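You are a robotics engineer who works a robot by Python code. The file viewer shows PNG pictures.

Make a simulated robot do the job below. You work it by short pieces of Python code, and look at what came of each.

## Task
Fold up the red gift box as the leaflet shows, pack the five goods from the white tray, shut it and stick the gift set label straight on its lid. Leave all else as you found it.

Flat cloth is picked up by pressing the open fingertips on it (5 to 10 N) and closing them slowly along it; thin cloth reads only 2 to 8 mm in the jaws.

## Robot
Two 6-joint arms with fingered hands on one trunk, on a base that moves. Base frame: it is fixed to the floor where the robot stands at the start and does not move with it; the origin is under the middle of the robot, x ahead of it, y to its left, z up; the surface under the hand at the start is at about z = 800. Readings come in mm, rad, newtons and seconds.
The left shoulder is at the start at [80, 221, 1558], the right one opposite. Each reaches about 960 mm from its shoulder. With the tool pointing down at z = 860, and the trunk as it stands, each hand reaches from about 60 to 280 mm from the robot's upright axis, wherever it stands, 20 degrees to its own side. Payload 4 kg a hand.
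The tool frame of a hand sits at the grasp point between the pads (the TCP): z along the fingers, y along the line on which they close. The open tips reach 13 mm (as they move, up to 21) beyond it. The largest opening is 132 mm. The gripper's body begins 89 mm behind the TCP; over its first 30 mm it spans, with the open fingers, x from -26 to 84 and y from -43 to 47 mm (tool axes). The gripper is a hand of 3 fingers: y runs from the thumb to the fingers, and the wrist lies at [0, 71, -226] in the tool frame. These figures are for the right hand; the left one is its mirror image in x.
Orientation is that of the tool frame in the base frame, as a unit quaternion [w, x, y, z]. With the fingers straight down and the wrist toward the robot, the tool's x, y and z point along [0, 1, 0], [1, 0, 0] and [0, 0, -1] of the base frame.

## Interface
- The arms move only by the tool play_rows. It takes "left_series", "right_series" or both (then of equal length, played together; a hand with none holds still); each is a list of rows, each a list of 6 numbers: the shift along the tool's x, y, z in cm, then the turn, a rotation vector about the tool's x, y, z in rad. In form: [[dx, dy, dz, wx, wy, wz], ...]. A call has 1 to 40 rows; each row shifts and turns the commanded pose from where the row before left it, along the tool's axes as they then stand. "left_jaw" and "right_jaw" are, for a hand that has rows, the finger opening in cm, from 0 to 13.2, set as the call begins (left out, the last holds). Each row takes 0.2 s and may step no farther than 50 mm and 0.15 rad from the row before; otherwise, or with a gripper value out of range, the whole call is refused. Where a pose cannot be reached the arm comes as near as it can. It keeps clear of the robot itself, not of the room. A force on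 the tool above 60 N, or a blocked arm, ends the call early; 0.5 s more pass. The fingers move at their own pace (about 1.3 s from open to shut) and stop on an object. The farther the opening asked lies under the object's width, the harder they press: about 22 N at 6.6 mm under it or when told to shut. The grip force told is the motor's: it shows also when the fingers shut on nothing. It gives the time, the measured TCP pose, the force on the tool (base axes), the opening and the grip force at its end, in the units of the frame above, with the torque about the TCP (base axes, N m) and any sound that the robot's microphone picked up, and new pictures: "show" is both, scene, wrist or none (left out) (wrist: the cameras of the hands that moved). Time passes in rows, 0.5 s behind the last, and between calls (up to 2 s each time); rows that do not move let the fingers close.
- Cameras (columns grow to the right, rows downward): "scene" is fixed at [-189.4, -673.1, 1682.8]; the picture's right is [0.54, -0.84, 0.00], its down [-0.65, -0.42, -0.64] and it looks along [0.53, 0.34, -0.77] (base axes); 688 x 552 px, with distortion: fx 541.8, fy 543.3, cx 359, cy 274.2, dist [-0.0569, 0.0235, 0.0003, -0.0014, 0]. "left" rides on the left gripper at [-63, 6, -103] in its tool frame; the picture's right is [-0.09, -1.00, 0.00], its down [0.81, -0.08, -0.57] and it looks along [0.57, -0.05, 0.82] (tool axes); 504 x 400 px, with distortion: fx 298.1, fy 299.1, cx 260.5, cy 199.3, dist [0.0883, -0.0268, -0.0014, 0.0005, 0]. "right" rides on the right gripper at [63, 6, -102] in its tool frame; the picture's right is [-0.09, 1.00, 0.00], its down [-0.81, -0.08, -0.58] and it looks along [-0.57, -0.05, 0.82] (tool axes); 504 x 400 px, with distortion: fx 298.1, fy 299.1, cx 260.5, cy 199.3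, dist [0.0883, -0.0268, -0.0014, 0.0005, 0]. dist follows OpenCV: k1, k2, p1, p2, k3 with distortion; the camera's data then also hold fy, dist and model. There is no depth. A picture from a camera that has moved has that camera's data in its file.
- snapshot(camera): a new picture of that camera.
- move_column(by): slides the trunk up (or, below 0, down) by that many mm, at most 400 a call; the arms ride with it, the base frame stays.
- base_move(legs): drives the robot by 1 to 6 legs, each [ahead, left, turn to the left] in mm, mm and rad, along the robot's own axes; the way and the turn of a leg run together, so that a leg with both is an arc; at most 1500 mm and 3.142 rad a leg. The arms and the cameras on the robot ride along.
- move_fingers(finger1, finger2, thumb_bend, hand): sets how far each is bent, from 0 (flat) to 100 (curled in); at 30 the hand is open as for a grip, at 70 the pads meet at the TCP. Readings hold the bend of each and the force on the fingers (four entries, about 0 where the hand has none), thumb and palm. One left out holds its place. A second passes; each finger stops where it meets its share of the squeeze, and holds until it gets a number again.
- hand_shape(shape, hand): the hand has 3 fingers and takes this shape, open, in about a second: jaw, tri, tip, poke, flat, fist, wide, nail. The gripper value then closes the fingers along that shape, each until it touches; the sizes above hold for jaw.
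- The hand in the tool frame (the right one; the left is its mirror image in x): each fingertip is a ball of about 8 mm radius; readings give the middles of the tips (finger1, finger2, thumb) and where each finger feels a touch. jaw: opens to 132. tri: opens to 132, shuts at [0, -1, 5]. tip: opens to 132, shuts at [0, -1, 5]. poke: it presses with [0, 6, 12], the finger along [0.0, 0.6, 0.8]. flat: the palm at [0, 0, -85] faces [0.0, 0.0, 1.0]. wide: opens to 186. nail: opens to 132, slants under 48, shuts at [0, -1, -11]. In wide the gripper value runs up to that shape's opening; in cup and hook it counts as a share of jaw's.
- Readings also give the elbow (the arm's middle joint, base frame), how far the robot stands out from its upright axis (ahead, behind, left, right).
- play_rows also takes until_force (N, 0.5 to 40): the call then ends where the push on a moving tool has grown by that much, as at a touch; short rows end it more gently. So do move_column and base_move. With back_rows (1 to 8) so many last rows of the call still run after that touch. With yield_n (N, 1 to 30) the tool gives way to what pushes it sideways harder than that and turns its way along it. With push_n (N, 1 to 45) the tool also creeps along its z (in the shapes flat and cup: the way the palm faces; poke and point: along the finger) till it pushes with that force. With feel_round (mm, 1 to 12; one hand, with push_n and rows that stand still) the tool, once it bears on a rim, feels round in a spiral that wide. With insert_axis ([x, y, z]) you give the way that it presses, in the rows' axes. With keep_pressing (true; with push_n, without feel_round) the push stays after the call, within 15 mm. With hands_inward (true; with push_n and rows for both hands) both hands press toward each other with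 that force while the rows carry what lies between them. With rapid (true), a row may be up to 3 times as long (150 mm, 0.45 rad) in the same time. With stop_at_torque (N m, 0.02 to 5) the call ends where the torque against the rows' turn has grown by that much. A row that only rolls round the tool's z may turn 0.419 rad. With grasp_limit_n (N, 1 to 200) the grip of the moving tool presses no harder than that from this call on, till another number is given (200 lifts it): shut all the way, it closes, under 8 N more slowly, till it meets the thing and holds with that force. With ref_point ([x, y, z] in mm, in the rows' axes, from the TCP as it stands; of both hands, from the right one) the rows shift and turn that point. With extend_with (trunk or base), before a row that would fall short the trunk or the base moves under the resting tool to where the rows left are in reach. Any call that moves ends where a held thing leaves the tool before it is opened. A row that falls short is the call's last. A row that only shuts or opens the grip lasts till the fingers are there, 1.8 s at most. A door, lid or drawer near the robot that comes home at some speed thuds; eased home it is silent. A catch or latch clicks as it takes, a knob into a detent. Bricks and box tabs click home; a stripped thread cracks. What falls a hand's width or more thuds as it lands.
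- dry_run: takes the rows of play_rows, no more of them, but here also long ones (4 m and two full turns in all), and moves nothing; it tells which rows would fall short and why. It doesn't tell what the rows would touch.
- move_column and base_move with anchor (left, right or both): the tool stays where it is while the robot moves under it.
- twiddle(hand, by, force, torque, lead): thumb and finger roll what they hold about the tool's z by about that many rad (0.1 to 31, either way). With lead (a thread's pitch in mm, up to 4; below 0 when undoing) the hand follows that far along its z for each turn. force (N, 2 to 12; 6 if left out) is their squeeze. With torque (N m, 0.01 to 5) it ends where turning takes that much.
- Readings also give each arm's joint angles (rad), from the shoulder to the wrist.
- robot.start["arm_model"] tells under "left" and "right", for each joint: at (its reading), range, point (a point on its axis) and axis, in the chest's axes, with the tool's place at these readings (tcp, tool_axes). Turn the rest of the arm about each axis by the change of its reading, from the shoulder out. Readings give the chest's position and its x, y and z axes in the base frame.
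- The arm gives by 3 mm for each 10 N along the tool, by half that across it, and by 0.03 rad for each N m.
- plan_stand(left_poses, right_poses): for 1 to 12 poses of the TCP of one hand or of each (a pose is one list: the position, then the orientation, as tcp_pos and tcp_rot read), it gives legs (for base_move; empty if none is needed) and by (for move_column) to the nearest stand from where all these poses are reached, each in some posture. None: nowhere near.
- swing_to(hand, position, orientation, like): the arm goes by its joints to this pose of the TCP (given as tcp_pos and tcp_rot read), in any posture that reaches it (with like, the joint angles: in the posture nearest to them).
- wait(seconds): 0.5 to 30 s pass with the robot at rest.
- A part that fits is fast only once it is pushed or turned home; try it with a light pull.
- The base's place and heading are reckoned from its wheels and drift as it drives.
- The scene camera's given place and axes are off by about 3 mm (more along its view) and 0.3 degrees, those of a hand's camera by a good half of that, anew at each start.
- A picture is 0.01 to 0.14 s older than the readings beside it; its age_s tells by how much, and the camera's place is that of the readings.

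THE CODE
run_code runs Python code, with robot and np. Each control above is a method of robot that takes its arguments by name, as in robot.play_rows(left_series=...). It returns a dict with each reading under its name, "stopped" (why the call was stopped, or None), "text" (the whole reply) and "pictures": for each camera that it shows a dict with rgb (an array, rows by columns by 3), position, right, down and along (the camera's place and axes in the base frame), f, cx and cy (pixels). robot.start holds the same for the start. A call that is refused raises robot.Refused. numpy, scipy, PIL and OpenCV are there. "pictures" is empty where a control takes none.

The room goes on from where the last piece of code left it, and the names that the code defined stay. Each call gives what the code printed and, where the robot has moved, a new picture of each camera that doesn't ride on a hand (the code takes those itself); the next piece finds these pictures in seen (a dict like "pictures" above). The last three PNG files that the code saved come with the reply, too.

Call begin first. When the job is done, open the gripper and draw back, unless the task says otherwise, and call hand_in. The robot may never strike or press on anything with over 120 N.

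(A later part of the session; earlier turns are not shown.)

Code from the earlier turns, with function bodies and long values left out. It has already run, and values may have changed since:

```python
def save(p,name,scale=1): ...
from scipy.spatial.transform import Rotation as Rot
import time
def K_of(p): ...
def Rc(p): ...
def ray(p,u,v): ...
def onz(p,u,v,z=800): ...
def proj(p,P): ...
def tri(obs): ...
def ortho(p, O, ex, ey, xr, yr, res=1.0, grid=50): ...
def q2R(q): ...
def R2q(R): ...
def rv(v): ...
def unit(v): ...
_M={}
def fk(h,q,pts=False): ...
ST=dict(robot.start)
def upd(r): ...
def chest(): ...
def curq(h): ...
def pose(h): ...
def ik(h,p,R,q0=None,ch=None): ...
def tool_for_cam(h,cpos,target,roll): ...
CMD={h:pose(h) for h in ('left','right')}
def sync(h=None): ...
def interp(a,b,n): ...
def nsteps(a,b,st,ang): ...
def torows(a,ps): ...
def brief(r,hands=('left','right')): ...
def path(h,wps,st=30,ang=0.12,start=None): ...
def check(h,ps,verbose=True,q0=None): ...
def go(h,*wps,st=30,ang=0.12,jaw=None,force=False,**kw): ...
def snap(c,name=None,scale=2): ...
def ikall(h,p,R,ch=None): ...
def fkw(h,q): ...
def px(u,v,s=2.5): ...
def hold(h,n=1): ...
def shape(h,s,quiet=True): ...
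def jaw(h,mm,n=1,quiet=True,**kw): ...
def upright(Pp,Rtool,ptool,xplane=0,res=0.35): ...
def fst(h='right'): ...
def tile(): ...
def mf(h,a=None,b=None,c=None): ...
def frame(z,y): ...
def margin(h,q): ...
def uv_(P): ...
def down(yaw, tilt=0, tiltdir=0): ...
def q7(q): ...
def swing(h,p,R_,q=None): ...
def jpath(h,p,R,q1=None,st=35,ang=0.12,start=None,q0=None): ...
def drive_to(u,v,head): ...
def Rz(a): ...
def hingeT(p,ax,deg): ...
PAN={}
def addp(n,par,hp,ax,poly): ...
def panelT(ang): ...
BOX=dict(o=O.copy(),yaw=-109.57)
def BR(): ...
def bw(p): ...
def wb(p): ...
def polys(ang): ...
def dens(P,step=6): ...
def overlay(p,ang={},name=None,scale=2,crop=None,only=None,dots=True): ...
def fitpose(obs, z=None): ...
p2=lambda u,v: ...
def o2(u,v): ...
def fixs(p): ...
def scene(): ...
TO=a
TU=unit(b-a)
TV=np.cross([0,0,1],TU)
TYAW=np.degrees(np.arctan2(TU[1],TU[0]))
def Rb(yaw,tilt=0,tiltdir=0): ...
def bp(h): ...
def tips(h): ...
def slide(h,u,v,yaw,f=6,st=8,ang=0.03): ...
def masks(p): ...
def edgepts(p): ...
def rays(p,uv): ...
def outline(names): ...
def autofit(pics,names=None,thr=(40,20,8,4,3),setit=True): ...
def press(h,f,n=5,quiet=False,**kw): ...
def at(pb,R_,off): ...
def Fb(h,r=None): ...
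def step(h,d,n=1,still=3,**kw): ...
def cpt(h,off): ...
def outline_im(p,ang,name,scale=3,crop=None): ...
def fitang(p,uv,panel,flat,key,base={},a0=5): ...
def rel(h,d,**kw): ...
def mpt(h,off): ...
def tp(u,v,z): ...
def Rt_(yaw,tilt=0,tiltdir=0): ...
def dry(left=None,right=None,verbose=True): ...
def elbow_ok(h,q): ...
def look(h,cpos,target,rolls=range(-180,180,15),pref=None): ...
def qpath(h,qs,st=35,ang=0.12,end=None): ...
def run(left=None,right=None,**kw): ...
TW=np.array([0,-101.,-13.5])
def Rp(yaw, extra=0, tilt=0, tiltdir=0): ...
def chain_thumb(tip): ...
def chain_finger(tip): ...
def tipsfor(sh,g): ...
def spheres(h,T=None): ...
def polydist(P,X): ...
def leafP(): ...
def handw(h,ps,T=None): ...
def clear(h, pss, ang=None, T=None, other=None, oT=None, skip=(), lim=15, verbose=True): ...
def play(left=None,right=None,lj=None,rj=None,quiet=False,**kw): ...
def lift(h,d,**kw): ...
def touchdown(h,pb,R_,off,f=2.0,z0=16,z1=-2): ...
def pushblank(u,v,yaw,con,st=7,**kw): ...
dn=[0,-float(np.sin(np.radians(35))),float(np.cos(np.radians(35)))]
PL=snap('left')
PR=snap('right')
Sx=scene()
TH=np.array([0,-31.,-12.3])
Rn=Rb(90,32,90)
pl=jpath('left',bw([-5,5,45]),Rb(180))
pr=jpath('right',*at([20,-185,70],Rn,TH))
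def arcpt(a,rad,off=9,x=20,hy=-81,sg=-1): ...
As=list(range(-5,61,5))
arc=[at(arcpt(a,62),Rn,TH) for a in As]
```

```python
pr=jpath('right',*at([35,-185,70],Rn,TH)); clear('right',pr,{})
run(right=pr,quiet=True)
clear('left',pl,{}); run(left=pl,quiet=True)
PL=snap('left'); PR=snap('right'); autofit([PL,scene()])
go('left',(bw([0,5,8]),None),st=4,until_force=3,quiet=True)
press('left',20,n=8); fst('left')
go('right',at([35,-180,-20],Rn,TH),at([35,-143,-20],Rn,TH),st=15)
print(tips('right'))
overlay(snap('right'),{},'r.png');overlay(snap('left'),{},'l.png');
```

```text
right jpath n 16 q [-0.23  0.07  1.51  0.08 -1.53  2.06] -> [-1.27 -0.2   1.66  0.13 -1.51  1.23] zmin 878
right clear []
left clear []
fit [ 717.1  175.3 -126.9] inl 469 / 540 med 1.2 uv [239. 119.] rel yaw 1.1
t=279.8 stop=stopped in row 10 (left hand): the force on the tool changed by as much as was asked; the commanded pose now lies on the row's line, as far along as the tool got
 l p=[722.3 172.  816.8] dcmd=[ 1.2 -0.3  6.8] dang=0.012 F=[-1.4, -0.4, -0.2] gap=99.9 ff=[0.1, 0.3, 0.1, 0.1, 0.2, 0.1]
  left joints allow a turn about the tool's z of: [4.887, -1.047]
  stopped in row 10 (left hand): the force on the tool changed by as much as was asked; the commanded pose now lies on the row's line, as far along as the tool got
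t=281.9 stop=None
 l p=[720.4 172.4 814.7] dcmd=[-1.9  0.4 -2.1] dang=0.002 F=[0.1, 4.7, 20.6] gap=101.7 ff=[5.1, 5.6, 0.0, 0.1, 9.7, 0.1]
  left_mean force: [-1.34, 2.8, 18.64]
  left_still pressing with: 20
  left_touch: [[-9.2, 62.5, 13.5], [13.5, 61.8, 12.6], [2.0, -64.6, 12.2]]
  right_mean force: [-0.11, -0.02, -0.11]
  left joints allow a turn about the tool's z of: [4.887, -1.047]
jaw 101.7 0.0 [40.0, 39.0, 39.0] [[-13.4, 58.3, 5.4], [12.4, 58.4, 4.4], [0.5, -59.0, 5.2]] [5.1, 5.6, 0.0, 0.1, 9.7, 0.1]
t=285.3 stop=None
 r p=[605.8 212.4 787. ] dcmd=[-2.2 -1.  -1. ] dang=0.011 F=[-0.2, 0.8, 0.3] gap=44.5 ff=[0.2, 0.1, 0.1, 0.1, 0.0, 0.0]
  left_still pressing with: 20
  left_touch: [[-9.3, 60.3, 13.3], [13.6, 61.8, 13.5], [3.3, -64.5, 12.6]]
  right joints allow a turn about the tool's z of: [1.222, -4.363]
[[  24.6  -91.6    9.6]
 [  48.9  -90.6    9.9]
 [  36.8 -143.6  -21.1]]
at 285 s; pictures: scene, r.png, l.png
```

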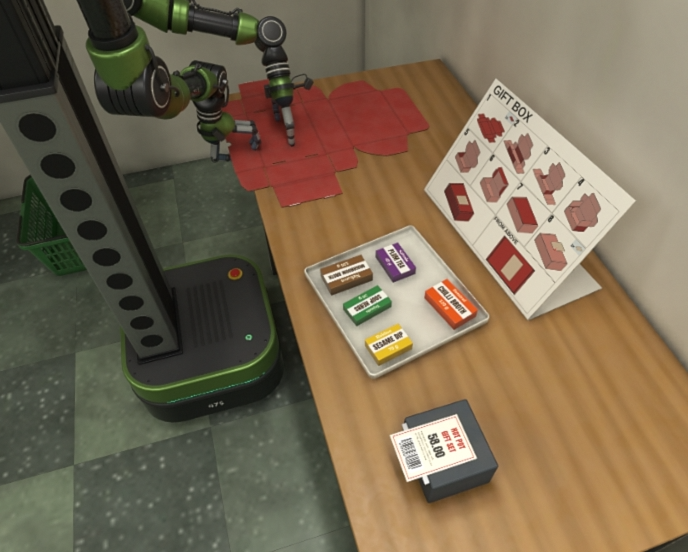

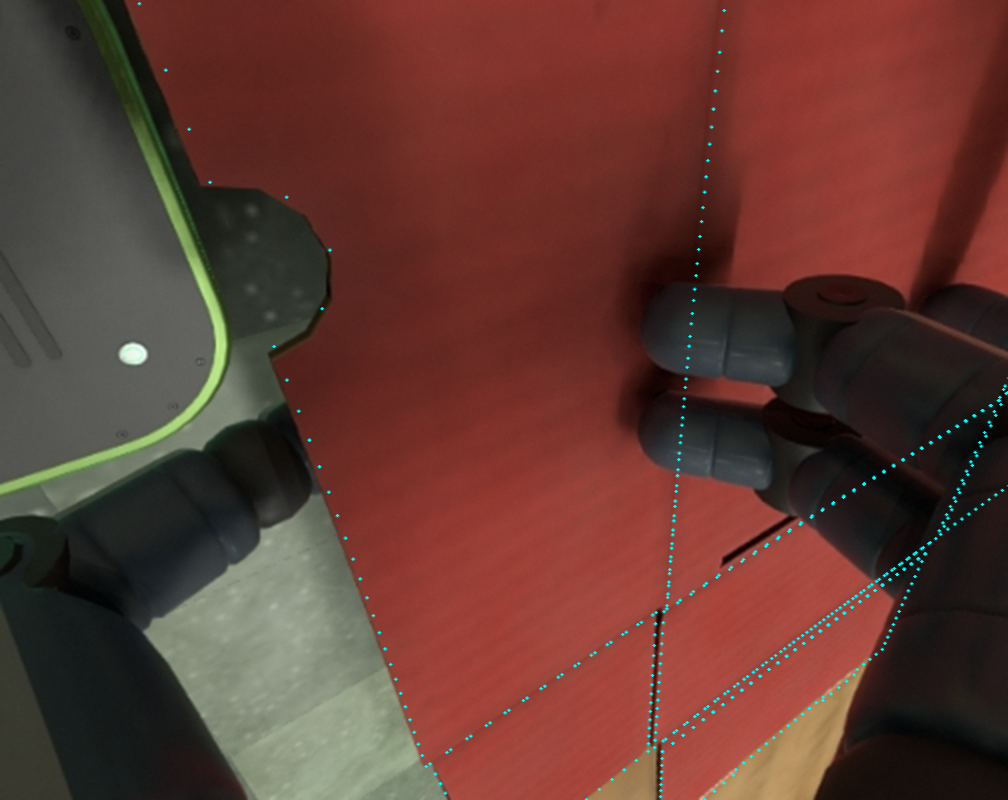

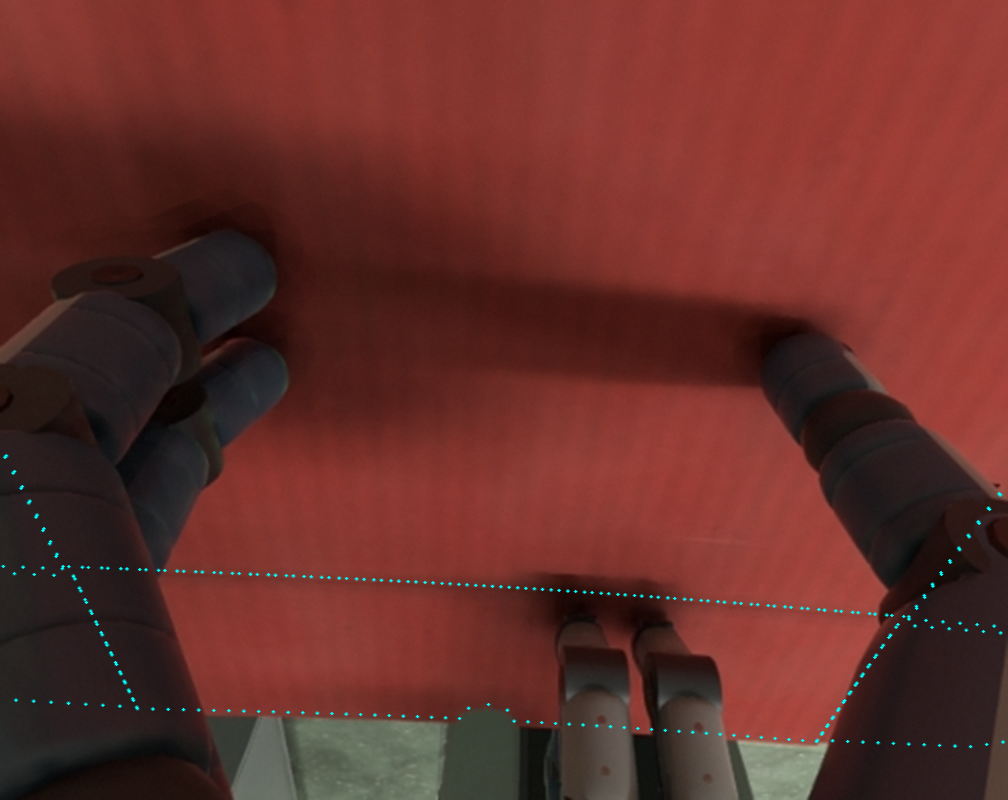

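```python
def stepto(h,ps,still=3,st=8,**kw):
    pp=path(h,[ps],st,0.08); pp+=[pp[-1]]*still
    return play(**{h:pp},quiet=True,**kw)
def extra(r):
    known=set(robot.start.keys())
    return [(k,v) for k,v in r.items() if k not in known and not any(s in k for s in ('touch','mean force','still pressing'))]+[l for l in r['text'].split('\n') if any(s in l.lower() for s in ('sound','click','thud','crack','heard','tear'))]
for a in (0,5,10,15,20,27,35,45,55,65,58,52,46,40,34):
    r=stepto('right',at(arcpt(a,62,x=35),Rn,TH))
    F=Fb('right',r); t=tips('right')[2]; rr=np.array([t[1]+81,t[2]+1]); ang=np.degrees(np.arctan2(rr[1],-rr[0])+np.arcsin(9/np.linalg.norm(rr)))
    print(a,'ang %.1f'%ang,'F',F,'M %.0f'%(-(rr[1]*F[1]-rr[0]*F[2])),'ff',ST['right_finger forces'][4],'LF',Fb('left',r),extra(r))
    if r['stopped'] or np.linalg.norm(F)>18: break
overlay(snap('right'),{'front':a},'r.png');overlay(snap('left'),{'front':a},'l.png');
```

```text
0 ang -1.8 F [ 0.2  -0.29 -0.87] M 52 ff 1.2 LF [ 0.13 -2.75 19.4 ] [("right joints allow a turn about the tool's z of", [1.222, -4.363])]
5 ang 2.7 F [-0.15  0.37 -1.65] M 107 ff 1.7 LF [-0.12 -2.86 19.41] [("right joints allow a turn about the tool's z of", [1.396, -4.363])]
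10 ang 8.6 F [ 0.13 -0.04 -2.93] M 188 ff 2.6 LF [ 0.04 -3.29 19.34] [("right joints allow a turn about the tool's z of", [1.396, -4.363])]
15 ang 14.1 F [-0.47  0.56 -3.39] M 209 ff 3.4 LF [ 0.02 -2.91 19.69] [("right joints allow a turn about the tool's z of", [1.396, -4.363])]
20 ang 16.9 F [ 0.14  1.5  -4.76] M 278 ff 3.9 LF [-0.35 -3.44 19.53] [("right joints allow a turn about the tool's z of", [1.396, -4.363])]
27 ang 24.5 F [ 0.05 -0.13 -5.08] M 318 ff 4.9 LF [ 0.15 -2.93 19.92] [("right joints allow a turn about the tool's z of", [1.396, -4.363])]
35 ang 31.7 F [-0.14 -1.19 -5.73] M 369 ff 5.5 LF [ 0.21 -2.7  19.08] [("right joints allow a turn about the tool's z of", [1.396, -4.363])]
45 ang 44.2 F [-0.63 -0.83 -6.21] M 345 ff 5.4 LF [ 0.39 -2.9  19.31] [("right joints allow a turn about the tool's z of", [1.396, -4.363])]
55 ang 52.0 F [ 0.22 -1.89 -5.31] M 316 ff 4.9 LF [ 0.24 -2.86 19.27] [("right joints allow a turn about the tool's z of", [1.396, -0.873])]
65 ang 62.7 F [ 0.25 -2.72 -5.  ] M 318 ff 4.7 LF [-0.25 -2.34 19.02] [("right joints allow a turn about the tool's z of", [1.571, -0.698])]
58 ang 58.4 F [-0.15 -1.36 -2.91] M 179 ff 2.8 LF [-0.03 -2.44 19.37] [("right joints allow a turn about the tool's z of", [1.396, -0.873])]
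52 ang 49.9 F [-0.46 -1.24 -1.8 ] M 137 ff 1.9 LF [-0.18 -2.38 19.39] [("right joints allow a turn about the tool's z of", [1.396, -4.363])]
46 ang 45.1 F [ 0.21 -0.74 -0.69] M 62 ff 1.1 LF [-0.26 -2.57 19.27] [("right joints allow a turn about the tool's z of", [1.396, -4.363])]
40 ang 38.9 F [-0.14 -0.33 -0.3 ] M 27 ff 0.4 LF [-0.49 -2.67 19.31] [("right joints allow a turn about the tool's z of", [1.396, -4.363])]
34 ang 33.4 F [-0.28  0.14  0.13] M -11 ff 0.0 LF [ 0.34 -2.42 18.99] [("right joints allow a turn about the tool's z of", [1.396, -4.363])]
at 301 s; pictures: scene, r.png, l.png
```

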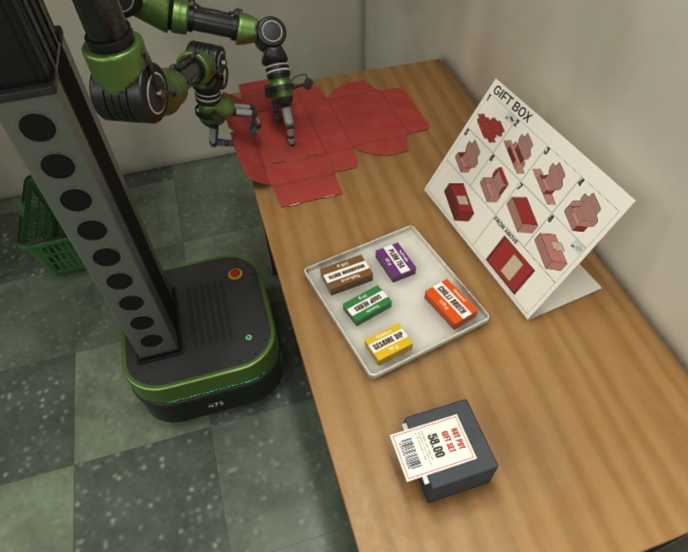

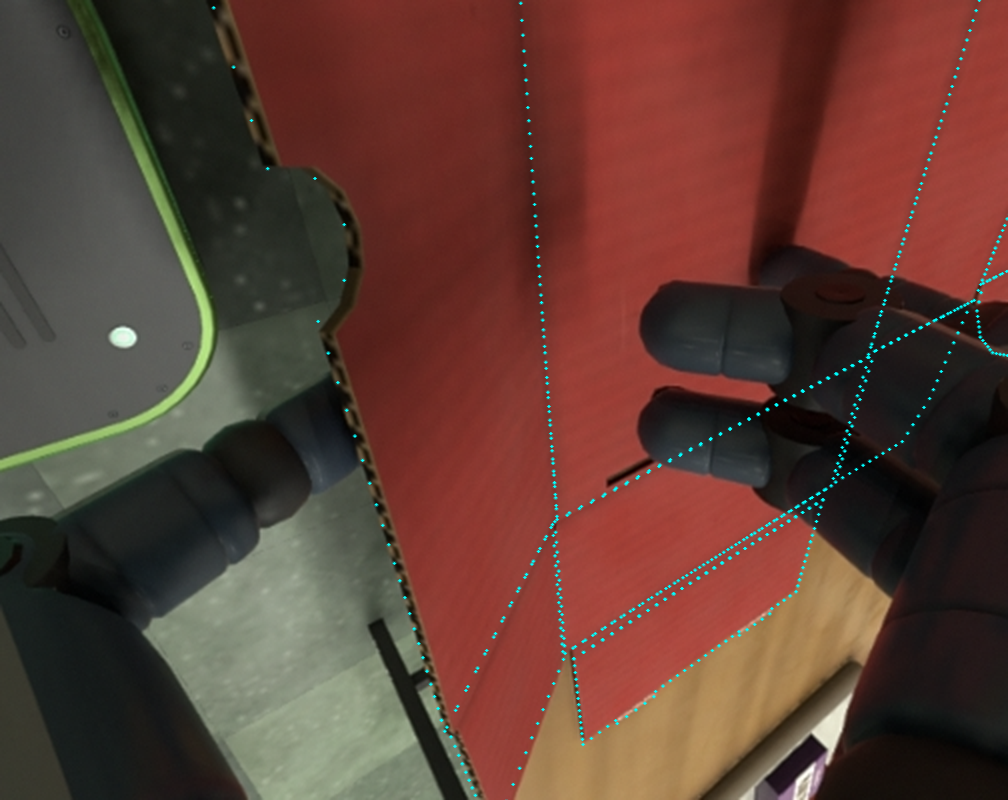

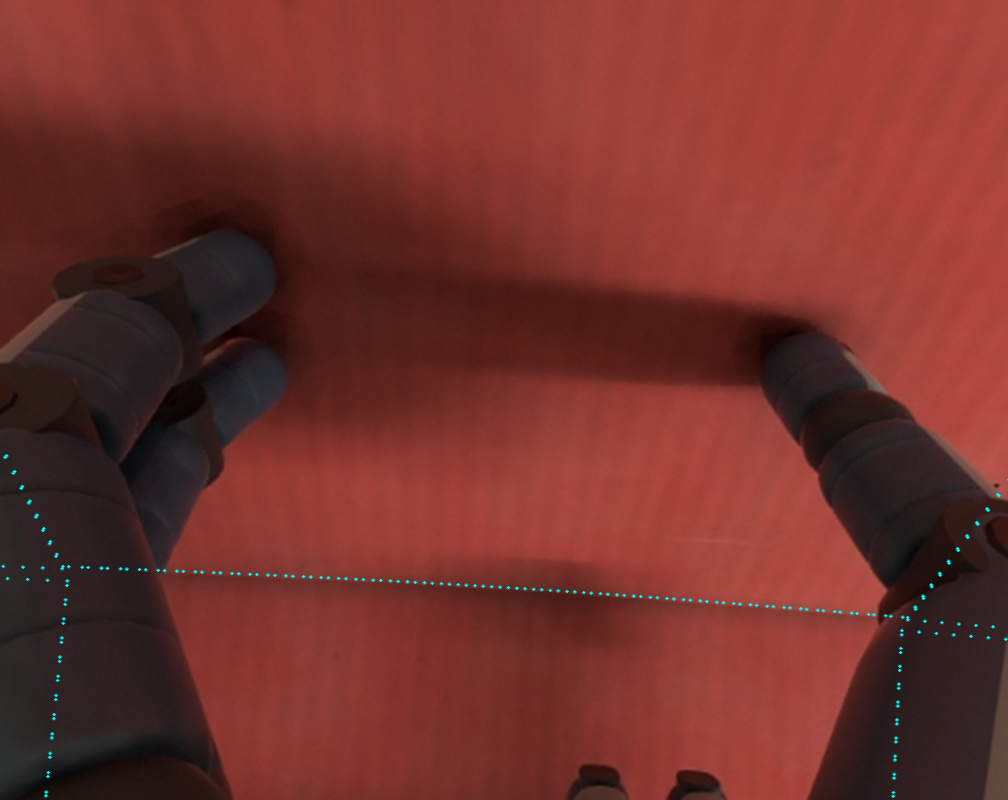

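```python
def _rod(ax,th):
    K=np.array([[0,-ax[2],ax[1]],[ax[2],0,-ax[0]],[-ax[1],ax[0],0]]); th=np.asarray(th)[...,None,None]
    return np.eye(3)+np.sin(th)*K+(1-np.cos(th))*(K@K)
WR=np.array([0,71,-226.])
_Z={}
for h in ('left','right'):
    a,B_,P=fk(h,np.zeros(6),True); m=_M[h]; R_=np.eye(3); ax=[]
    for i in range(6):
        ax.append(R_@m['ax'][i]); R_=R_@rv(m['ax'][i]*(0-m['at'][i]))
    _Z[h]=dict(R=B_,P=P,ax=np.array(ax)); print(h,P.round(),np.array(ax).round(2),B_.round(2))
```

```text
left [[  74.  220.  104.]
 [  74.  220.    1.]
 [ 114.  220. -374.]
 [  76.  220. -484.]
 [  77.  221. -716.]
 [  77.  221. -786.]] [[-0. -0.  1.]
 [ 0. -1. -0.]
 [ 0. -1. -0.]
 [-0. -0.  1.]
 [ 0. -1. -0.]
 [-0. -0.  1.]] [[-0.    0.76  0.65]
 [ 1.   -0.    0.  ]
 [ 0.    0.65 -0.76]]
right [[  74. -221.  104.]
 [  74. -221.    0.]
 [ 114. -221. -375.]
 [  76. -221. -484.]
 [  77. -221. -717.]
 [  77. -221. -787.]] [[ 0.  0. -1.]
 [ 0. -1. -0.]
 [ 0. -1. -0.]
 [ 0.  0. -1.]
 [ 0. -1. -0.]
 [ 0.  0. -1.]] [[-0.    0.76  0.65]
 [ 1.   -0.    0.  ]
 [ 0.    0.65 -0.76]]
at 301 s; pictures: none, as the robot has not moved
```

```python
def aik(h,p,R_,ch=None):
    # vectorised closed-form IK (wrist pitch<0). returns q(n,6), slack of reach (mm), elbow, wrist (world)
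    c,C=ch if ch is not None else chest(); p=np.atleast_2d(p); R_=R_.reshape(-1,3,3); Z=_Z[h]; P=Z['P']; sg=1 if h=='left' else -1
    w=(p+R_@WR-c)@C; Rl=C.T@R_; d=w-P[1]; yaw=np.arctan2(d[:,1],d[:,0]); r=np.hypot(d[:,0],d[:,1]); D=np.hypot(r,d[:,2])
    a=P[2]-P[1]; b=P[4]-P[2]; la=np.hypot(a[0],a[2]); lb=np.hypot(b[0],b[2]); aa=np.arctan2(a[0],-a[2]); ab=np.arctan2(b[0],-b[2])
    g=np.arccos(np.clip((D*D-la*la-lb*lb)/(2*la*lb),-1,1)); q2=g-(ab-aa)
    a1=np.arctan2(r,-d[:,2])-np.arctan2(lb*np.sin(g),la+lb*np.cos(g)); q1=a1-aa
    R3=_rod([0,0,1],yaw)@_rod([0,-1,0],q1+q2); M=np.swapaxes(R3,1,2)@Rl@Z['R'].T
    # M=Rz(u)Ry(v)Rz(t), v=-q4>0
    v=np.arccos(np.clip(M[:,2,2],-1,1)); u=np.arctan2(M[:,1,2],M[:,0,2]); t=np.arctan2(M[:,2,1],-M[:,2,0])
    q=np.stack([sg*yaw,q1,q2,sg*u,-v,sg*t],1)
    el=P[1]+la*np.stack([np.sin(a1)*np.cos(yaw),np.sin(a1)*np.sin(yaw),-np.cos(a1)],1)
    return q,la+lb-D,el,w
for h in ('left','right'): print(aik(h,*pose(h))[0].round(2),curq(h))
def kinscore(h,p,R_,ch=None):
    q,sl,el,w=aik(h,p,R_,ch); lo,hi=_M[h]['rng'].T
    m=np.minimum(q-lo,hi-q)[:,[0,1,3,4,5]].min(1); m=np.minimum(m,abs(q[:,4])-0.15)
    eb=np.hypot(np.maximum(el[:,0]+60,0),np.maximum(abs(el[:,1])-80,0))-100
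    wbd=np.hypot(np.maximum(w[:,0]+60,0),np.maximum(abs(w[:,1])-80,0))-110
    s=np.minimum(np.minimum(m*100,sl-2),np.minimum(eb,wbd))
    if len(q)>1 and abs(np.diff(q,axis=0)).max()>1.5: s=s-100
    return s,q,el
def prep(P):
    n=unit(np.sum([np.cross(P[i]-P[0],P[i+1]-P[0]) for i in range(1,len(P)-1)],0)); e1=unit(P[1]-P[0]); F=np.stack([e1,np.cross(n,e1),n],1)
    Q=((P-P[0])@F)[:,:2]; D=np.roll(Q,-1,0)-Q; return P[0],F,Q,D,(D*D).sum(1)
def pdist(pp,X):
    o,F,A,D,DD=pp; Y=(X-o)@F; E=Y[:,None,:2]-A; t=np.clip((E*D).sum(2)/DD,0,1); de=np.sqrt(((E-t[...,None]*D)**2).sum(2).min(1))
    y=Y[:,1:2]; x=Y[:,0:1]; cr=((A[:,1]>y)!=(A[:,1]+D[:,1]>y))&(x<A[:,0]+(y-A[:,1])*D[:,0]/(D[:,1]+1e-9))
    de[cr.sum(1)%2==1]=0; return np.hypot(de,Y[:,2])
def armsph(h,p,R_,T,ch=None,coarse=2):
    c,r,n=spheres(h,T); c=c[::coarse]; r=r[::coarse]
    q,sl,el,w=aik(h,p,R_,ch); cc,C=ch if ch is not None else chest(); el=cc+C@el[0]; w=cc+C@w[0]
    fa=np.array([w+(el-w)*k for k in (0.2,0.4,0.6,0.8,1.0)])
    return np.r_[p+c@R_.T,fa],np.r_[r,45,45,50,60,72]
def plan(h,pts,angs,T,tip,other=None,ch=None,N=1500,seed=0,vary=True,excl=30,init=None,wclear=1.0,bonus=None,top=3,maxrot=70):
    # pts: box-frame places of tool point `tip`; angs: fold angles there. Finds start/end orientations.
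    rng=np.random.default_rng(seed); pts=np.array(pts,float); Pw=bw(pts); n=len(pts); tip=np.array(tip,float)
    c,r,nm=spheres(h,T); c=c[::2]; r=r[::2]; dtip=np.linalg.norm(c-tip,axis=1); far=dtip>excl
    bias=np.where(dtip<70,8,0)   # links near the tip may pass closer
    PP=[[prep(bw(P)) for P in polys(a).values()] for a in angs]; LP=prep(leafP()); cc,C=ch if ch is not None else chest()
    def Rs(x):
        R0_=rv(x[:3]); return np.array([rv(x[3:]*i/max(1,n-1))@R0_ for i in range(n)])
    def score(x,detail=False,cut=-1e9):
        if np.linalg.norm(x[3:])>np.radians(maxrot): return -1e3
        R_=Rs(x); p=Pw-R_@tip; ks,q,el=kinscore(h,p,R_,ch); s=ks.min(); det={'kin':ks.min()}
        if s<cut and not detail: return s-50
        for i in range(n):
            w=p[i]+R_[i]@WR; e_=cc+C@el[i]
            X=np.r_[p[i]+c[far]@R_[i].T,[w+(e_-w)*k for k in (0.2,0.4,0.6,0.8,1.0)]]; rr=np.r_[r[far]-bias[far],45,45,50,60,72]
            u=(X-TO)@TU; v=(X-TO)@TV; z=X[:,2]-800
            dd=dict(table=(np.where((u>0)&(v>0),z,np.sqrt(np.maximum(-u,0)**2+np.maximum(-v,0)**2+np.maximum(z,0)**2))-rr).min(),leaf=(pdist(LP,X)-rr-25).min(),box=min((pdist(pp,X)-rr).min() for pp in PP[i]))
            if other is not None: dd['other']=(np.linalg.norm(X[:,None]-other[0],axis=2)-other[1]-rr[:,None]).min()-10
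            for k,v_ in dd.items(): det[k]=min(det.get(k,1e9),v_)
            s=min(s,min(dd.values()))
            if s<cut and not detail: return s-20
        sc=min(s,25)+0.02*sum(min(v_,40) for v_ in det.values())-2*np.linalg.norm(x[3:])+(bonus(R_) if bonus else 0)
        return (sc,{k:round(float(v_),1) for k,v_ in det.items()}) if detail else sc
    c0=[]
    X0=Rot.random(N,random_state=seed).as_rotvec() if init is None else np.array([Rot.from_matrix(rv(rng.normal(0,0.15,3))@init).as_rotvec() for _ in range(N)])
    for x in X0:
        x=np.r_[x,0,0,0]; c0.append((score(x,cut=-25),x))
    c0.sort(key=lambda a:-a[0]); out=[]
    for s,x in c0[:top]:
        sg=0.2
        for it in range(130):
            y=x+rng.normal(0,sg,6)*np.r_[1,1,1,[1.3*vary]*3]; s2=score(y,cut=s-6)
            if s2>s: s,x=s2,y
            if it%40==39: sg*=0.5
        out.append((s,x))
    out.sort(key=lambda a:-a[0]); res=[]
    for s,x in out:
        R_=Rs(x); Rl=BR().T@R_
        print('score %.1f'%s,score(x,True)[1],'z0',Rl[0][:,2].round(2),'y0',Rl[0][:,1].round(2),'z1',Rl[-1][:,2].round(2),'y1',Rl[-1][:,1].round(2)); res.append(R_)
    return res
def onpanel(ang,panel,flat,off=-10):
    T=panelT(ang)[panel]; return T[:3,:3]@np.array([flat[0],flat[1],off])+T[:3,3]
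def backang(a): return {'front':36,'back':a,'lid':7,'wL':9}
As=[20,45,70,95,120]
pts=[onpanel(backang(a),'wL',(-135,188)) for a in As]; print(np.round(pts))
oth=armsph('right',bw([25,-20,13]),Rb(0,15,90),tipsfor('jaw',100))
t0=time.time()
for nm,T in (('wide',tipsfor('wide',186)),('jaw',tipsfor('jaw',132)),('nail',tipsfor('nail',48))):
    print(nm); res=plan('left',pts,[backang(a) for a in As],T,T[2],oth,N=800); print(time.time()-t0)
```

```text
[[-0.13 -0.12  1.38  0.73 -1.23  1.47]] [-0.138 -0.131  1.396  0.73  -1.229  1.482]
[[-1.12 -0.1   1.43  0.13 -1.41  1.07]] [-1.136 -0.105  1.433  0.131 -1.403  1.08 ]
[[-136.  183.   34.]
 [-136.  159.   74.]
 [-136.  120.  100.]
 [-136.   74.  107.]
 [-136.   30.   94.]]
wide
score 7.6 {'kin': 44.6, 'table': 64.8, 'leaf': 467.8, 'box': 5.1, 'other': 111.8} z0 [-0.14  0.64 -0.75] y0 [-0.87  0.28  0.4 ] z1 [-0.35  0.51 -0.78] y1 [-0.66  0.46  0.59]
score 7.5 {'kin': 33.9, 'table': 65.0, 'leaf': 458.6, 'box': 4.7, 'other': 119.5} z0 [-0.01  0.77 -0.64] y0 [-0.64  0.49  0.6 ] z1 [ 0.13  0.68 -0.72] y1 [-0.64  0.61  0.46]
score 6.4 {'kin': 23.0, 'table': 58.2, 'leaf': 443.7, 'box': 4.5, 'other': 125.3} z0 [ 0.55  0.82 -0.17] y0 [-0.01  0.21  0.98] z1 [ 0.76  0.6  -0.24] y1 [-0.2   0.57  0.8 ]
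8.053873300552368
jaw
score 16.2 {'kin': 42.7, 'table': 44.3, 'leaf': 459.5, 'box': 13.8, 'other': 90.8} z0 [0.34 0.94 0.03] y0 [-0.09 -0.    1.  ] z1 [0.38 0.79 0.48] y1 [-0.42 -0.31  0.85]
score 6.4 {'kin': 6.2, 'table': 59.5, 'leaf': 438.0, 'box': 4.2, 'other': 99.5} z0 [-0.49  0.68 -0.54] y0 [-0.77 -0.05  0.64] z1 [-0.38  0.6  -0.7 ] y1 [-0.84  0.09  0.54]
score 4.2 {'kin': 40.2, 'table': 41.2, 'leaf': 464.3, 'box': 1.0, 'other': 118.3} z0 [ 0.04 -0.03 -1.  ] y0 [-0.92 -0.39 -0.03] z1 [ 0.01 -0.01 -1.  ] y1 [-0.91 -0.4  -0.01]
16.331807374954224
nail
score 17.6 {'kin': 16.1, 'table': 18.8, 'leaf': 432.6, 'box': 15.9, 'other': 53.8} z0 [ 0.86  0.22 -0.46] y0 [ 0.4  -0.86  0.33] z1 [ 0.92  0.39 -0.07] y1 [ 0.39 -0.9   0.19]
score 17.3 {'kin': 40.9, 'table': 35.5, 'leaf': 435.6, 'box': 16.3, 'other': 74.3} z0 [ 0.12  0.7  -0.7 ] y0 [-0.92  0.34  0.19] z1 [0.45 0.88 0.17] y1 [-0.64  0.18  0.75]
score 4.8 {'kin': 10.9, 'table': 41.4, 'leaf': 453.9, 'box': 2.8, 'other': 85.5} z0 [ 0.73 -0.12 -0.68] y0 [ 0.05 -0.97  0.23] z1 [ 0.86 -0.13 -0.49] y1 [-0.11 -0.99  0.05]
23.941101789474487
at 301 s; pictures: none, as the robot has not moved
```

```python
def plan(h,pts,angs,T,tip,other=None,ch=None,N=1000,seed=0,vary=True,excl=9,init=None,bonus=None,top=3,maxrot=70,near=65,iters=130,skip=()):
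    rng=np.random.default_rng(seed); pts=np.array(pts,float); Pw=bw(pts); n=len(pts); tip=np.array(tip,float)
    c,r,nm=spheres(h,T); nm=np.array(nm); dtip=np.linalg.norm(c-tip,axis=1)
    keep=((np.arange(len(c))%2==0)|(dtip<30))&(dtip>excl); c=c[keep]; r=np.r_[r[keep],45,45,50,60,72]
    isn=np.r_[dtip[keep]<near,[False]*5]
    if abs(tip[1]-T[2][1])<10: isn[:-5]&=np.char.startswith(nm[keep],'th')
    def sh(d): return np.where(isn,np.maximum(d,d*4+12) if True else d,d) if False else np.where(isn,d*4+12,d)
    PP=[[prep(bw(P)) for k,P in polys(a).items() if k not in skip] for a in angs]; LP=prep(leafP()); cc,C=ch if ch is not None else chest()
    def Rs(x):
        R0_=rv(x[:3]); return np.array([rv(x[3:]*i/max(1,n-1))@R0_ for i in range(n)])
    def score(x,detail=False,cut=-1e9):
        if np.linalg.norm(x[3:])>np.radians(maxrot): return -1e3
        R_=Rs(x); p=Pw-R_@tip; ks,q,el=kinscore(h,p,R_,ch); s=ks.min(); det={'kin':ks.min()}
        if s<cut and not detail: return s-50
        for i in range(n):
            w=p[i]+R_[i]@WR; e_=cc+C@el[i]
            X=np.r_[p[i]+c@R_[i].T,[w+(e_-w)*k for k in (0.2,0.4,0.6,0.8,1.0)]]
            u=(X-TO)@TU; v=(X-TO)@TV; z=X[:,2]-800
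            dd=dict(table=sh(np.where((u>0)&(v>0),z,np.sqrt(np.maximum(-u,0)**2+np.maximum(-v,0)**2+np.maximum(z,0)**2))-r).min(),leaf=(pdist(LP,X)-r-25).min(),box=min(sh(pdist(pp,X)-r).min() for pp in PP[i]))
            if other is not None: dd['other']=(np.linalg.norm(X[:,None]-other[0],axis=2)-other[1]-r[:,None]).min()-10
            for k,v_ in dd.items(): det[k]=min(det.get(k,1e9),v_)
            s=min(s,min(dd.values()))
            if s<cut and not detail: return s-20
        sc=min(s,25)+0.02*sum(min(v_,40) for v_ in det.values())-2*np.linalg.norm(x[3:])+(bonus(R_) if bonus else 0)
        return (sc,{k:round(float(v_),1) for k,v_ in det.items()}) if detail else sc
    c0=[]
    X0=Rot.random(N,random_state=seed).as_rotvec() if init is None else np.array([Rot.from_matrix(rv(rng.normal(0,0.15,3))@init).as_rotvec() for _ in range(N)])
    for x in X0:
        x=np.r_[x,0,0,0]; c0.append((score(x,cut=-30),x))
    c0.sort(key=lambda a:-a[0]); out=[]
    for s,x in c0[:top]:
        sg=0.2
        for it in range(iters):
            y=x+rng.normal(0,sg,6)*np.r_[1,1,1,[1.3*vary]*3]; s2=score(y,cut=s-6)
            if s2>s: s,x=s2,y
            if it%(iters//3)==iters//3-1: sg*=0.5
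        out.append((s,x))
    out.sort(key=lambda a:-a[0]); res=[]; ct=chain_thumb(T[2]); td=unit(ct[2]-ct[1])
    for s,x in out:
        R_=Rs(x); Rl=BR().T@R_
        print('score %.1f'%s,score(x,True)[1],'z',Rl[0][:,2].round(2),Rl[-1][:,2].round(2),'y',Rl[0][:,1].round(2),Rl[-1][:,1].round(2),'thumb',(Rl[0]@td).round(2),(Rl[-1]@td).round(2)); res.append(R_)
    return res
RES={}
for nm,T in (('jaw132',tipsfor('jaw',132)),('jaw80',tipsfor('jaw',80)),('nail',tipsfor('nail',48))):
    print(nm); RES[nm]=plan('left',pts,[backang(a) for a in As],T,T[2],oth,N=1200,top=4)
```

```text
jaw132
score -2.9 {'kin': -0.9, 'table': 50.9, 'leaf': 457.0, 'box': -4.5, 'other': 101.3} z [ 0.98  0.14 -0.11] [0.96 0.12 0.25] y [ 0.17 -0.56  0.81] [-0.12 -0.61  0.78] thumb [ 0.9   0.3  -0.33] [0.96 0.29 0.02]
score -3.0 {'kin': 0.2, 'table': 45.2, 'leaf': 456.9, 'box': -3.5, 'other': 105.9} z [ 0.95  0.31 -0.01] [ 0.82 -0.57 -0.03] y [ 0.17 -0.51  0.84] [-0.21 -0.35  0.91] thumb [ 0.87  0.44 -0.24] [ 0.85 -0.45 -0.29]
score -3.9 {'kin': -5.0, 'table': 51.4, 'leaf': 457.0, 'box': -5.6, 'other': 103.8} z [ 0.98  0.15 -0.09] [ 0.99 -0.09 -0.08] y [ 0.15 -0.45  0.88] [ 0.02 -0.51  0.86] thumb [ 0.9   0.27 -0.34] [ 0.95  0.06 -0.32]
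score -5.9 {'kin': -6.3, 'table': 53.9, 'leaf': 456.2, 'box': -7.6, 'other': 104.2} z [ 0.99  0.11 -0.12] [ 0.99 -0.12 -0.1 ] y [ 0.16 -0.39  0.91] [ 0.04 -0.43  0.9 ] thumb [ 0.9   0.21 -0.37] [ 0.94  0.   -0.35]
jaw80
score 10.2 {'kin': 31.0, 'table': 58.4, 'leaf': 421.4, 'box': 8.3, 'other': 101.3} z [ 0.89  0.17 -0.42] [ 0.96  0.14 -0.24] y [ 0.45 -0.4   0.8 ] [0.22 0.16 0.96] thumb [ 0.97  0.08 -0.23] [ 0.99  0.17 -0.02]
score 9.1 {'kin': 8.6, 'table': 53.8, 'leaf': 453.7, 'box': 7.2, 'other': 102.3} z [ 0.85 -0.12 -0.52] [ 0.97 -0.14 -0.21] y [ 0.15 -0.88  0.45] [-0.06 -0.95  0.31] thumb [ 0.86 -0.32 -0.4 ] [ 0.93 -0.34 -0.14]
score 5.9 {'kin': 4.3, 'table': 46.1, 'leaf': 453.8, 'box': 4.3, 'other': 104.2} z [ 0.85 -0.1  -0.51] [ 0.79 -0.5  -0.36] y [ 0.11 -0.93  0.36] [-0.37 -0.85  0.38] thumb [ 0.86 -0.3  -0.42] [ 0.68 -0.68 -0.27]
score 5.2 {'kin': 31.3, 'table': 46.2, 'leaf': 426.7, 'box': 2.9, 'other': 101.3} z [ 0.87  0.42 -0.26] [ 0.99  0.16 -0.01] y [ 0.45 -0.48  0.75] [ 0.09 -0.47  0.88] thumb [ 0.95  0.3  -0.08] [0.98 0.05 0.19]
nail
score 18.8 {'kin': 18.2, 'table': 23.6, 'leaf': 429.1, 'box': 17.2, 'other': 73.5} z [ 0.83  0.24 -0.5 ] [ 0.97  0.01 -0.24] y [ 0.44 -0.84  0.32] [ 0.01 -1.    0.  ] thumb [ 0.92 -0.35 -0.19] [ 0.75 -0.63 -0.18]
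score 3.0 {'kin': 53.3, 'table': 63.1, 'leaf': 405.6, 'box': 1.1, 'other': 100.2} z [ 0.75  0.24 -0.62] [ 0.98  0.18 -0.06] y [ 0.66 -0.32  0.68] [ 0.11 -0.27  0.96] thumb [ 1.   -0.01 -0.05] [ 0.83 -0.03  0.56]
score 2.7 {'kin': 33.8, 'table': 42.5, 'leaf': 421.4, 'box': 0.6, 'other': 100.8} z [ 0.84  0.42 -0.35] [ 0.98  0.13 -0.17] y [ 0.51 -0.41  0.76] [ 0.19 -0.21  0.96] thumb [0.97 0.06 0.22] [ 0.88 -0.03  0.48]
score 2.6 {'kin': 20.4, 'table': 53.0, 'leaf': 413.5, 'box': 1.1, 'other': 99.9} z [ 0.81  0.31 -0.5 ] [ 0.99 -0.15 -0.07] y [0.47 0.17 0.87] [0.09 0.16 0.98] thumb [0.92 0.35 0.17] [ 0.82 -0.01  0.57]
at 301 s; pictures: none, as the robot has not moved
```

```python
Rback=RES['nail'][0]; TN=np.array(tipsfor('nail',48)[2],float)
sync('left'); lift('left',[0,0,70])
shape('left','nail'); jaw('left',48); fst('left')
p_st=at(pts[0]+np.array([-90,0,25]),Rback[0],TN)
pl=path('left',[(bw([-150,0,120]),None)]); pl+=jpath('left',*p_st,start=pl[-1]); clear('left',pl,{'front':36})
run(left=pl,quiet=True)
# right hand: out from under the wall, then over it
FT=np.array([0,30.,-10.7])
go('right',at([35,-185,25],Rn,TH),at([35,-185,75],Rn,TH),quiet=True)
PR=snap('right'); Sx=scene(); autofit([Sx,PR],names=[n for n in PAN if n not in ('front','efL','efR')])
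overlay(PR,{'front':36},'r.png'); overlay(Sx,{'front':36},'s.png',3,(200,40,520,280)); overlay(snap('left'),{'front':36},'l.png');
```

```text
nail 47.5 0.1 [59.0, 59.0, 48.0] [[-12.1, 31.9, -11.0], [11.5, 31.9, -11.8], [0.9, -33.1, -11.5]] [0.0, 0.0, 0.1, 0.0, 0.0, 0.0]
left jpath n 22 q [ 0.35 -0.18  1.76  0.66 -1.78  1.31] -> [ 0.64  0.3   0.72  1.17 -0.88  2.8 ] zmin 860
left clear []
fit [ 717.8  176.5 -127.1] inl 683 / 973 med 1.5 uv [238. 119.] rel yaw 1.0
at 314 s; pictures: scene, r.png, s.png, l.png
```

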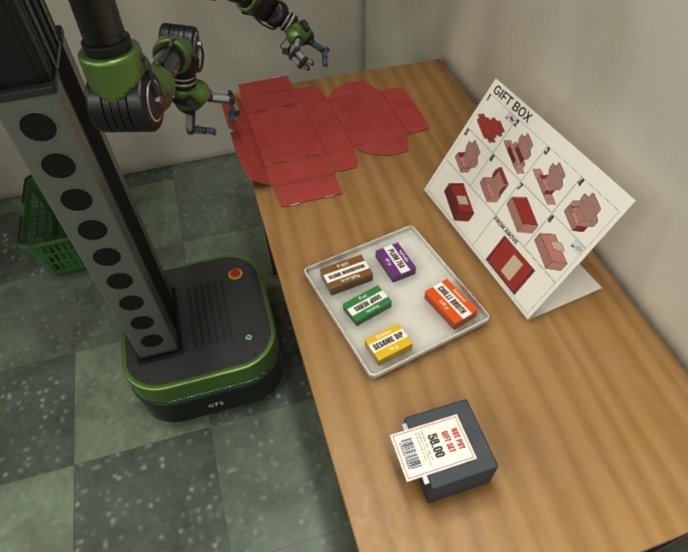

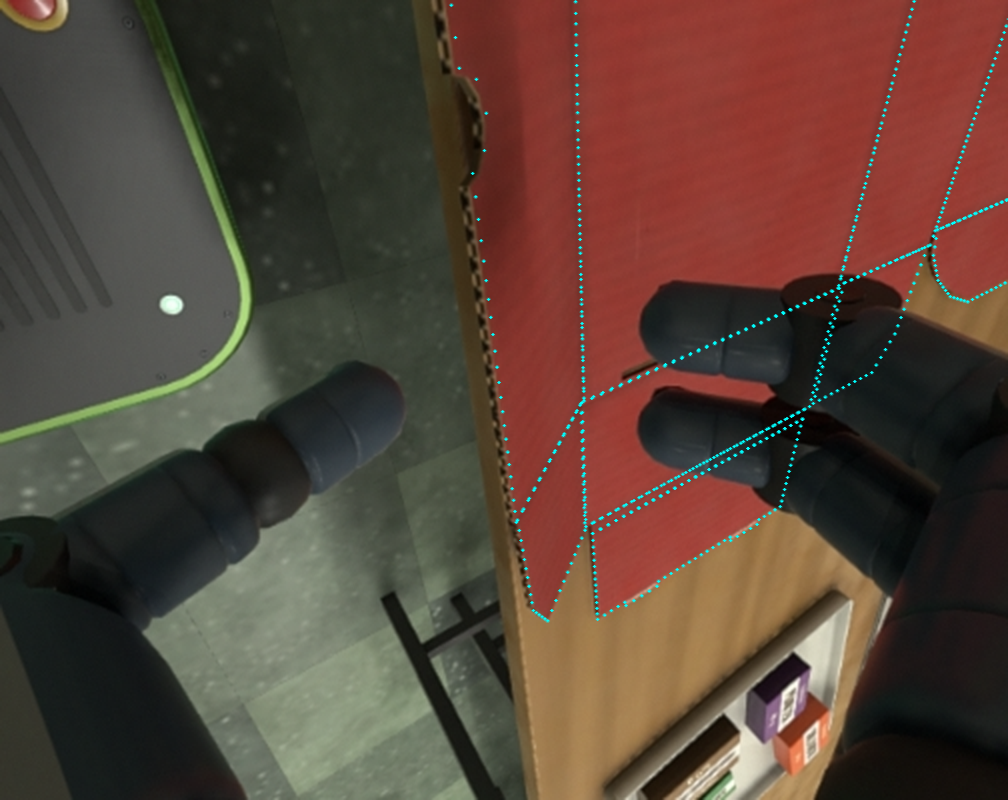

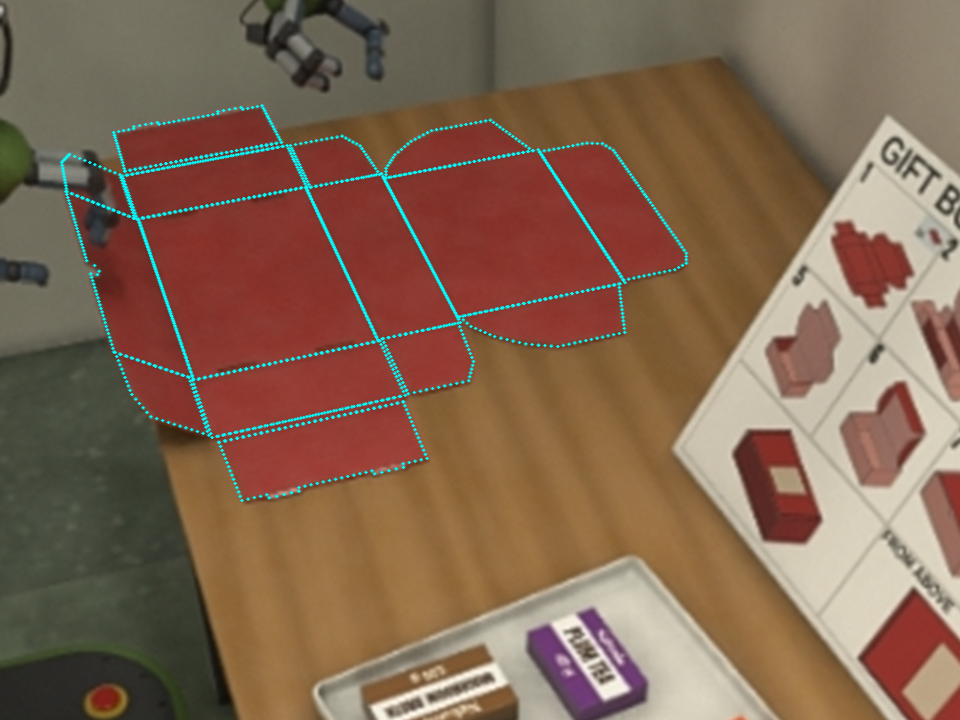

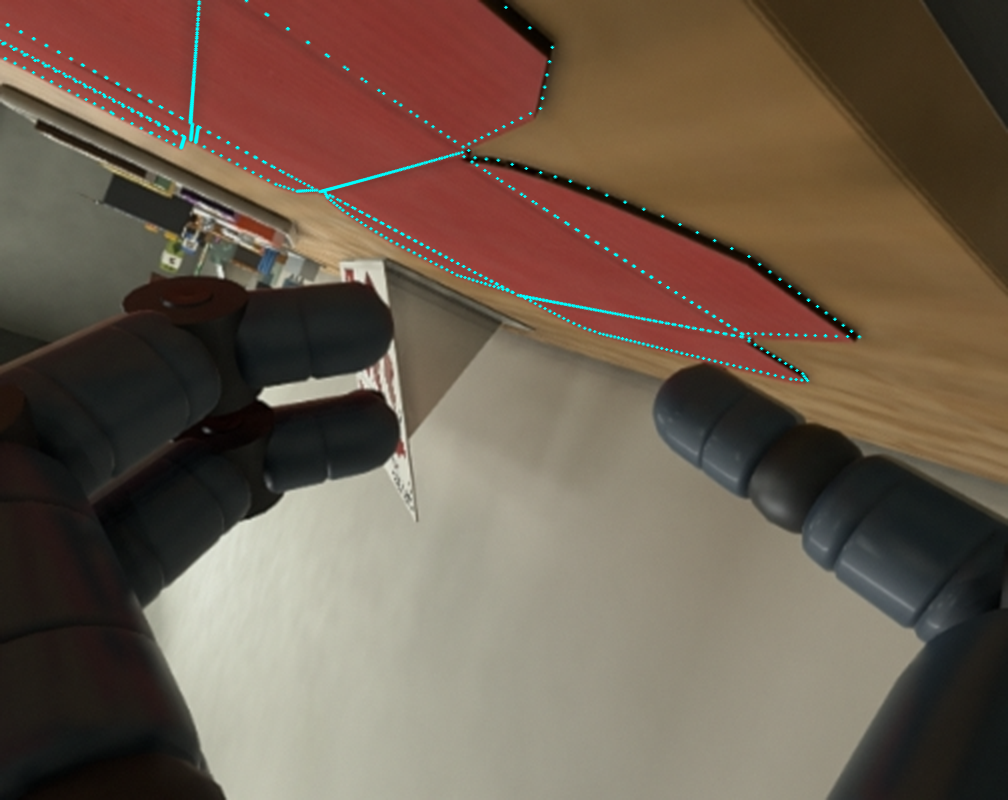

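```python
Rent=BR()@frame([0.75,0.24,-0.62],[0.66,-0.32,0.68])
go('left',at([-215,190,26],Rent,TN),quiet=True); clear('left',CMD['left'],{'front':36})
def arcin(a,rad,off=9.5,x=20): return arcpt(a,rad,-off,x)
go('right',at(arcin(48,54,x=10),Rn,FT),quiet=True)
for a in (38,30,22,15,10):
    r=stepto('right',at(arcin(a,54,x=10),Rn,FT)); print(a,Fb('right',r),ST['right_finger forces'][:2],tips('right')[0])
PL=snap('left'); overlay(PL,{'front':10},'l.png'); overlay(scene(),{'front':10},'s.png',3,(200,40,520,280));
```

```text
Traceback (most recent call last):
  File "code53", line 3, in <module>
    go('left',at([-215,190,26],Rent,TN),quiet=True); clear('left',CMD['left'],{'front':36})
    ~~^^^^^^^^^^^^^^^^^^^^^^^^^^^^^^^^^^^^^^^^^^^^^
  File "code6", line 61, in go
    if (w>0.03 or j>0.7) and not force: raise Exception('unreachable %s %s %s %s'%(w,j,m,q))
                                        ^^^^^^^^^^^^^^^^^^^^^^^^^^^^^^^^^^^^^^^^^^^^^^^^^^^^
Exception: unreachable 0.26740787588937437 0.5723861992470839 6.938893903907228e-18 [ 0.53023642  0.61733561  0.03491     1.235031   -0.5180379   3.00197   ]
at 314 s; pictures: none, as the robot has not moved
```

```python
def kin(h,ps,verbose=True,ch=None):
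    p=np.array([x[0] for x in ps]); R_=np.array([x[1] for x in ps]); s,q,el=kinscore(h,p,R_,ch); sl=aik(h,p,R_,ch)[1]
    if verbose: print(h,'kin min %.1f at %d/%d'%(s.min(),s.argmin(),len(s)),'q',q[s.argmin()].round(2),'slack %.0f'%sl.min(),'maxjump %.2f'%(abs(np.diff(q,axis=0)).max() if len(q)>1 else 0),'end',q[-1].round(2))
    return s.min()
kin('left',path('left',[at([-215,190,26],Rent,TN)]))
kin('left',[at([-136,188,26],Rent,TN)])
print(chest()[0])
kin('left',[at(p_,R_,TN) for p_,R_ in zip(pts,Rback)])
```

```text
left kin min -107.3 at 1/6 q [ 0.57  0.27  0.81  0.91 -0.8  -3.07] slack 29 maxjump 6.08 end [ 0.46  0.32  0.79  0.41 -0.84 -2.3 ]
left kin min 46.1 at 0/1 q [ 0.29  0.22  0.95  0.33 -0.83 -2.08] slack 48 maxjump 0.00 end [ 0.29  0.22  0.95  0.33 -0.83 -2.08]
[ 355.4  324.1 1558.7]
left kin min 17.9 at 0/5 q [ 0.44  0.2   0.78  1.27 -0.7   2.82] slack 29 maxjump 0.22 end [ 0.81  0.08  0.82  1.38 -1.5   2.32]
at 314 s; pictures: none, as the robot has not moved
```

```python
def panelT(ang):
    T={}
    for n,(par,hp,ax,poly) in PAN.items():
        T[n]=hingeT((0,-81),(1,0,0),ang.get('tilt',0)) if par is None else T[par]@hingeT(hp,ax,ang.get(n,0))
    return T
def q6bonus(h,pb,tip,lo,hi):
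    def f(R_):
        q=aik(h,bw(pb)-R_[0]@np.array(tip,float),R_[0])[0][0]; return 0 if lo<q[5]<hi else -100
    return f
tl={'tilt':12,'front':24,'back':-3}
for g,sh_ in ((48,'nail'),(80,'jaw')):
    T=tipsfor(sh_,g); P_=[[-200,190,27],[-165,189,27],[-136,188,27]]
    RES[g]=plan('left',P_,[tl]*3,T,T[2],None,N=200,init=Rback[0],vary=False,bonus=q6bonus('left',P_[0],T[2],0,3),top=2)
```

```text
score -1.9 {'kin': -0.6, 'table': 30.2, 'leaf': 424.7, 'box': -3.3} z [ 0.74  0.16 -0.66] [ 0.74  0.16 -0.66] y [ 0.44 -0.85  0.28] [ 0.44 -0.85  0.28] thumb [ 0.85 -0.42 -0.33] [ 0.85 -0.42 -0.33]
score -2.3 {'kin': -3.4, 'table': 23.4, 'leaf': 427.1, 'box': -2.5} z [ 0.86  0.2  -0.47] [ 0.86  0.2  -0.47] y [ 0.44 -0.77  0.47] [ 0.44 -0.77  0.47] thumb [ 0.94 -0.33 -0.06] [ 0.94 -0.33 -0.06]
score 12.4 {'kin': 10.4, 'table': 38.0, 'leaf': 436.2, 'box': 10.4} z [ 0.83  0.12 -0.54] [ 0.83  0.12 -0.54] y [ 0.35 -0.87  0.34] [ 0.35 -0.87  0.34] thumb [ 0.89 -0.08 -0.45] [ 0.89 -0.08 -0.45]
score 11.3 {'kin': 9.4, 'table': 35.6, 'leaf': 437.1, 'box': 9.6} z [ 0.84  0.12 -0.53] [ 0.84  0.12 -0.53] y [ 0.34 -0.87  0.34] [ 0.34 -0.87  0.34] thumb [ 0.9  -0.07 -0.44] [ 0.9  -0.07 -0.44]
at 314 s; pictures: none, as the robot has not moved
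```

```python
jaw('left',80); upd(robot.wait(seconds=0.5)); fst('left')
T80=np.array(ST['left_fingertips']); Rent=RES[80][0][0]
ent=[at(p_,Rent,T80[2]) for p_ in ([-215,190,30],[-165,189,27],[-136,188,27])]
kin('left',ent); clear('left',ent,tl,lim=12)
go('left',ent[0],quiet=True)
def arcin(a,rad,off=9.5,x=20): return arcpt(a,rad,-off,x)
go('right',at(arcin(48,54,x=10),Rn,FT),quiet=True)
for a in (38,30,22,15,10):
    r=stepto('right',at(arcin(a,54,x=10),Rn,FT)); print(a,Fb('right',r),ST['right_finger forces'][:2],tips('right')[0])
PL=snap('left'); overlay(PL,tl,'l.png'); overlay(scene(),tl,'s.png',3,(200,40,520,280));
```

```text
nail 79.9 0.0 [46.0, 46.0, 46.0] [[-12.0, 48.2, 5.7], [12.6, 48.1, 5.6], [-0.2, -48.9, 3.5]] [0.1, 0.1, 0.1, 0.0, 0.0, 0.0]
left kin min 10.0 at 0/3 q [ 0.63  0.38  0.58  1.12 -0.9   2.72] slack 12 maxjump 0.17 end [ 0.46  0.21  0.83  1.09 -0.82  2.9 ]
left clear [(0.7, 'wL', 'th2', 2), (4.7, 'ebL', 'f3', 1), (4.8, 'back', 'f3', 2), (5.0, 'wL', 'thk', 2), (5.5, 'wL', 'th1', 2), (11.5, 'siL', 'cam', 2)]
38 [0.43 0.73 0.17] [0.0, 0.0] [   0.7 -118.9   39.3]
30 [0.33 0.7  0.54] [0.1, 0.1] [ 1.000e-01 -1.237e+02  3.360e+01]
22 [-0.14  0.83  1.93] [1.5, 0.8] [   0.4 -129.6   27.8]
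15 [-0.21  1.62  2.7 ] [2.0, 0.8] [   1.9 -130.4   21.8]
10 [-0.24  1.78  2.89] [1.9, 1.0] [   0.8 -135.    16.9]
at 323 s; pictures: scene, l.png, s.png
```

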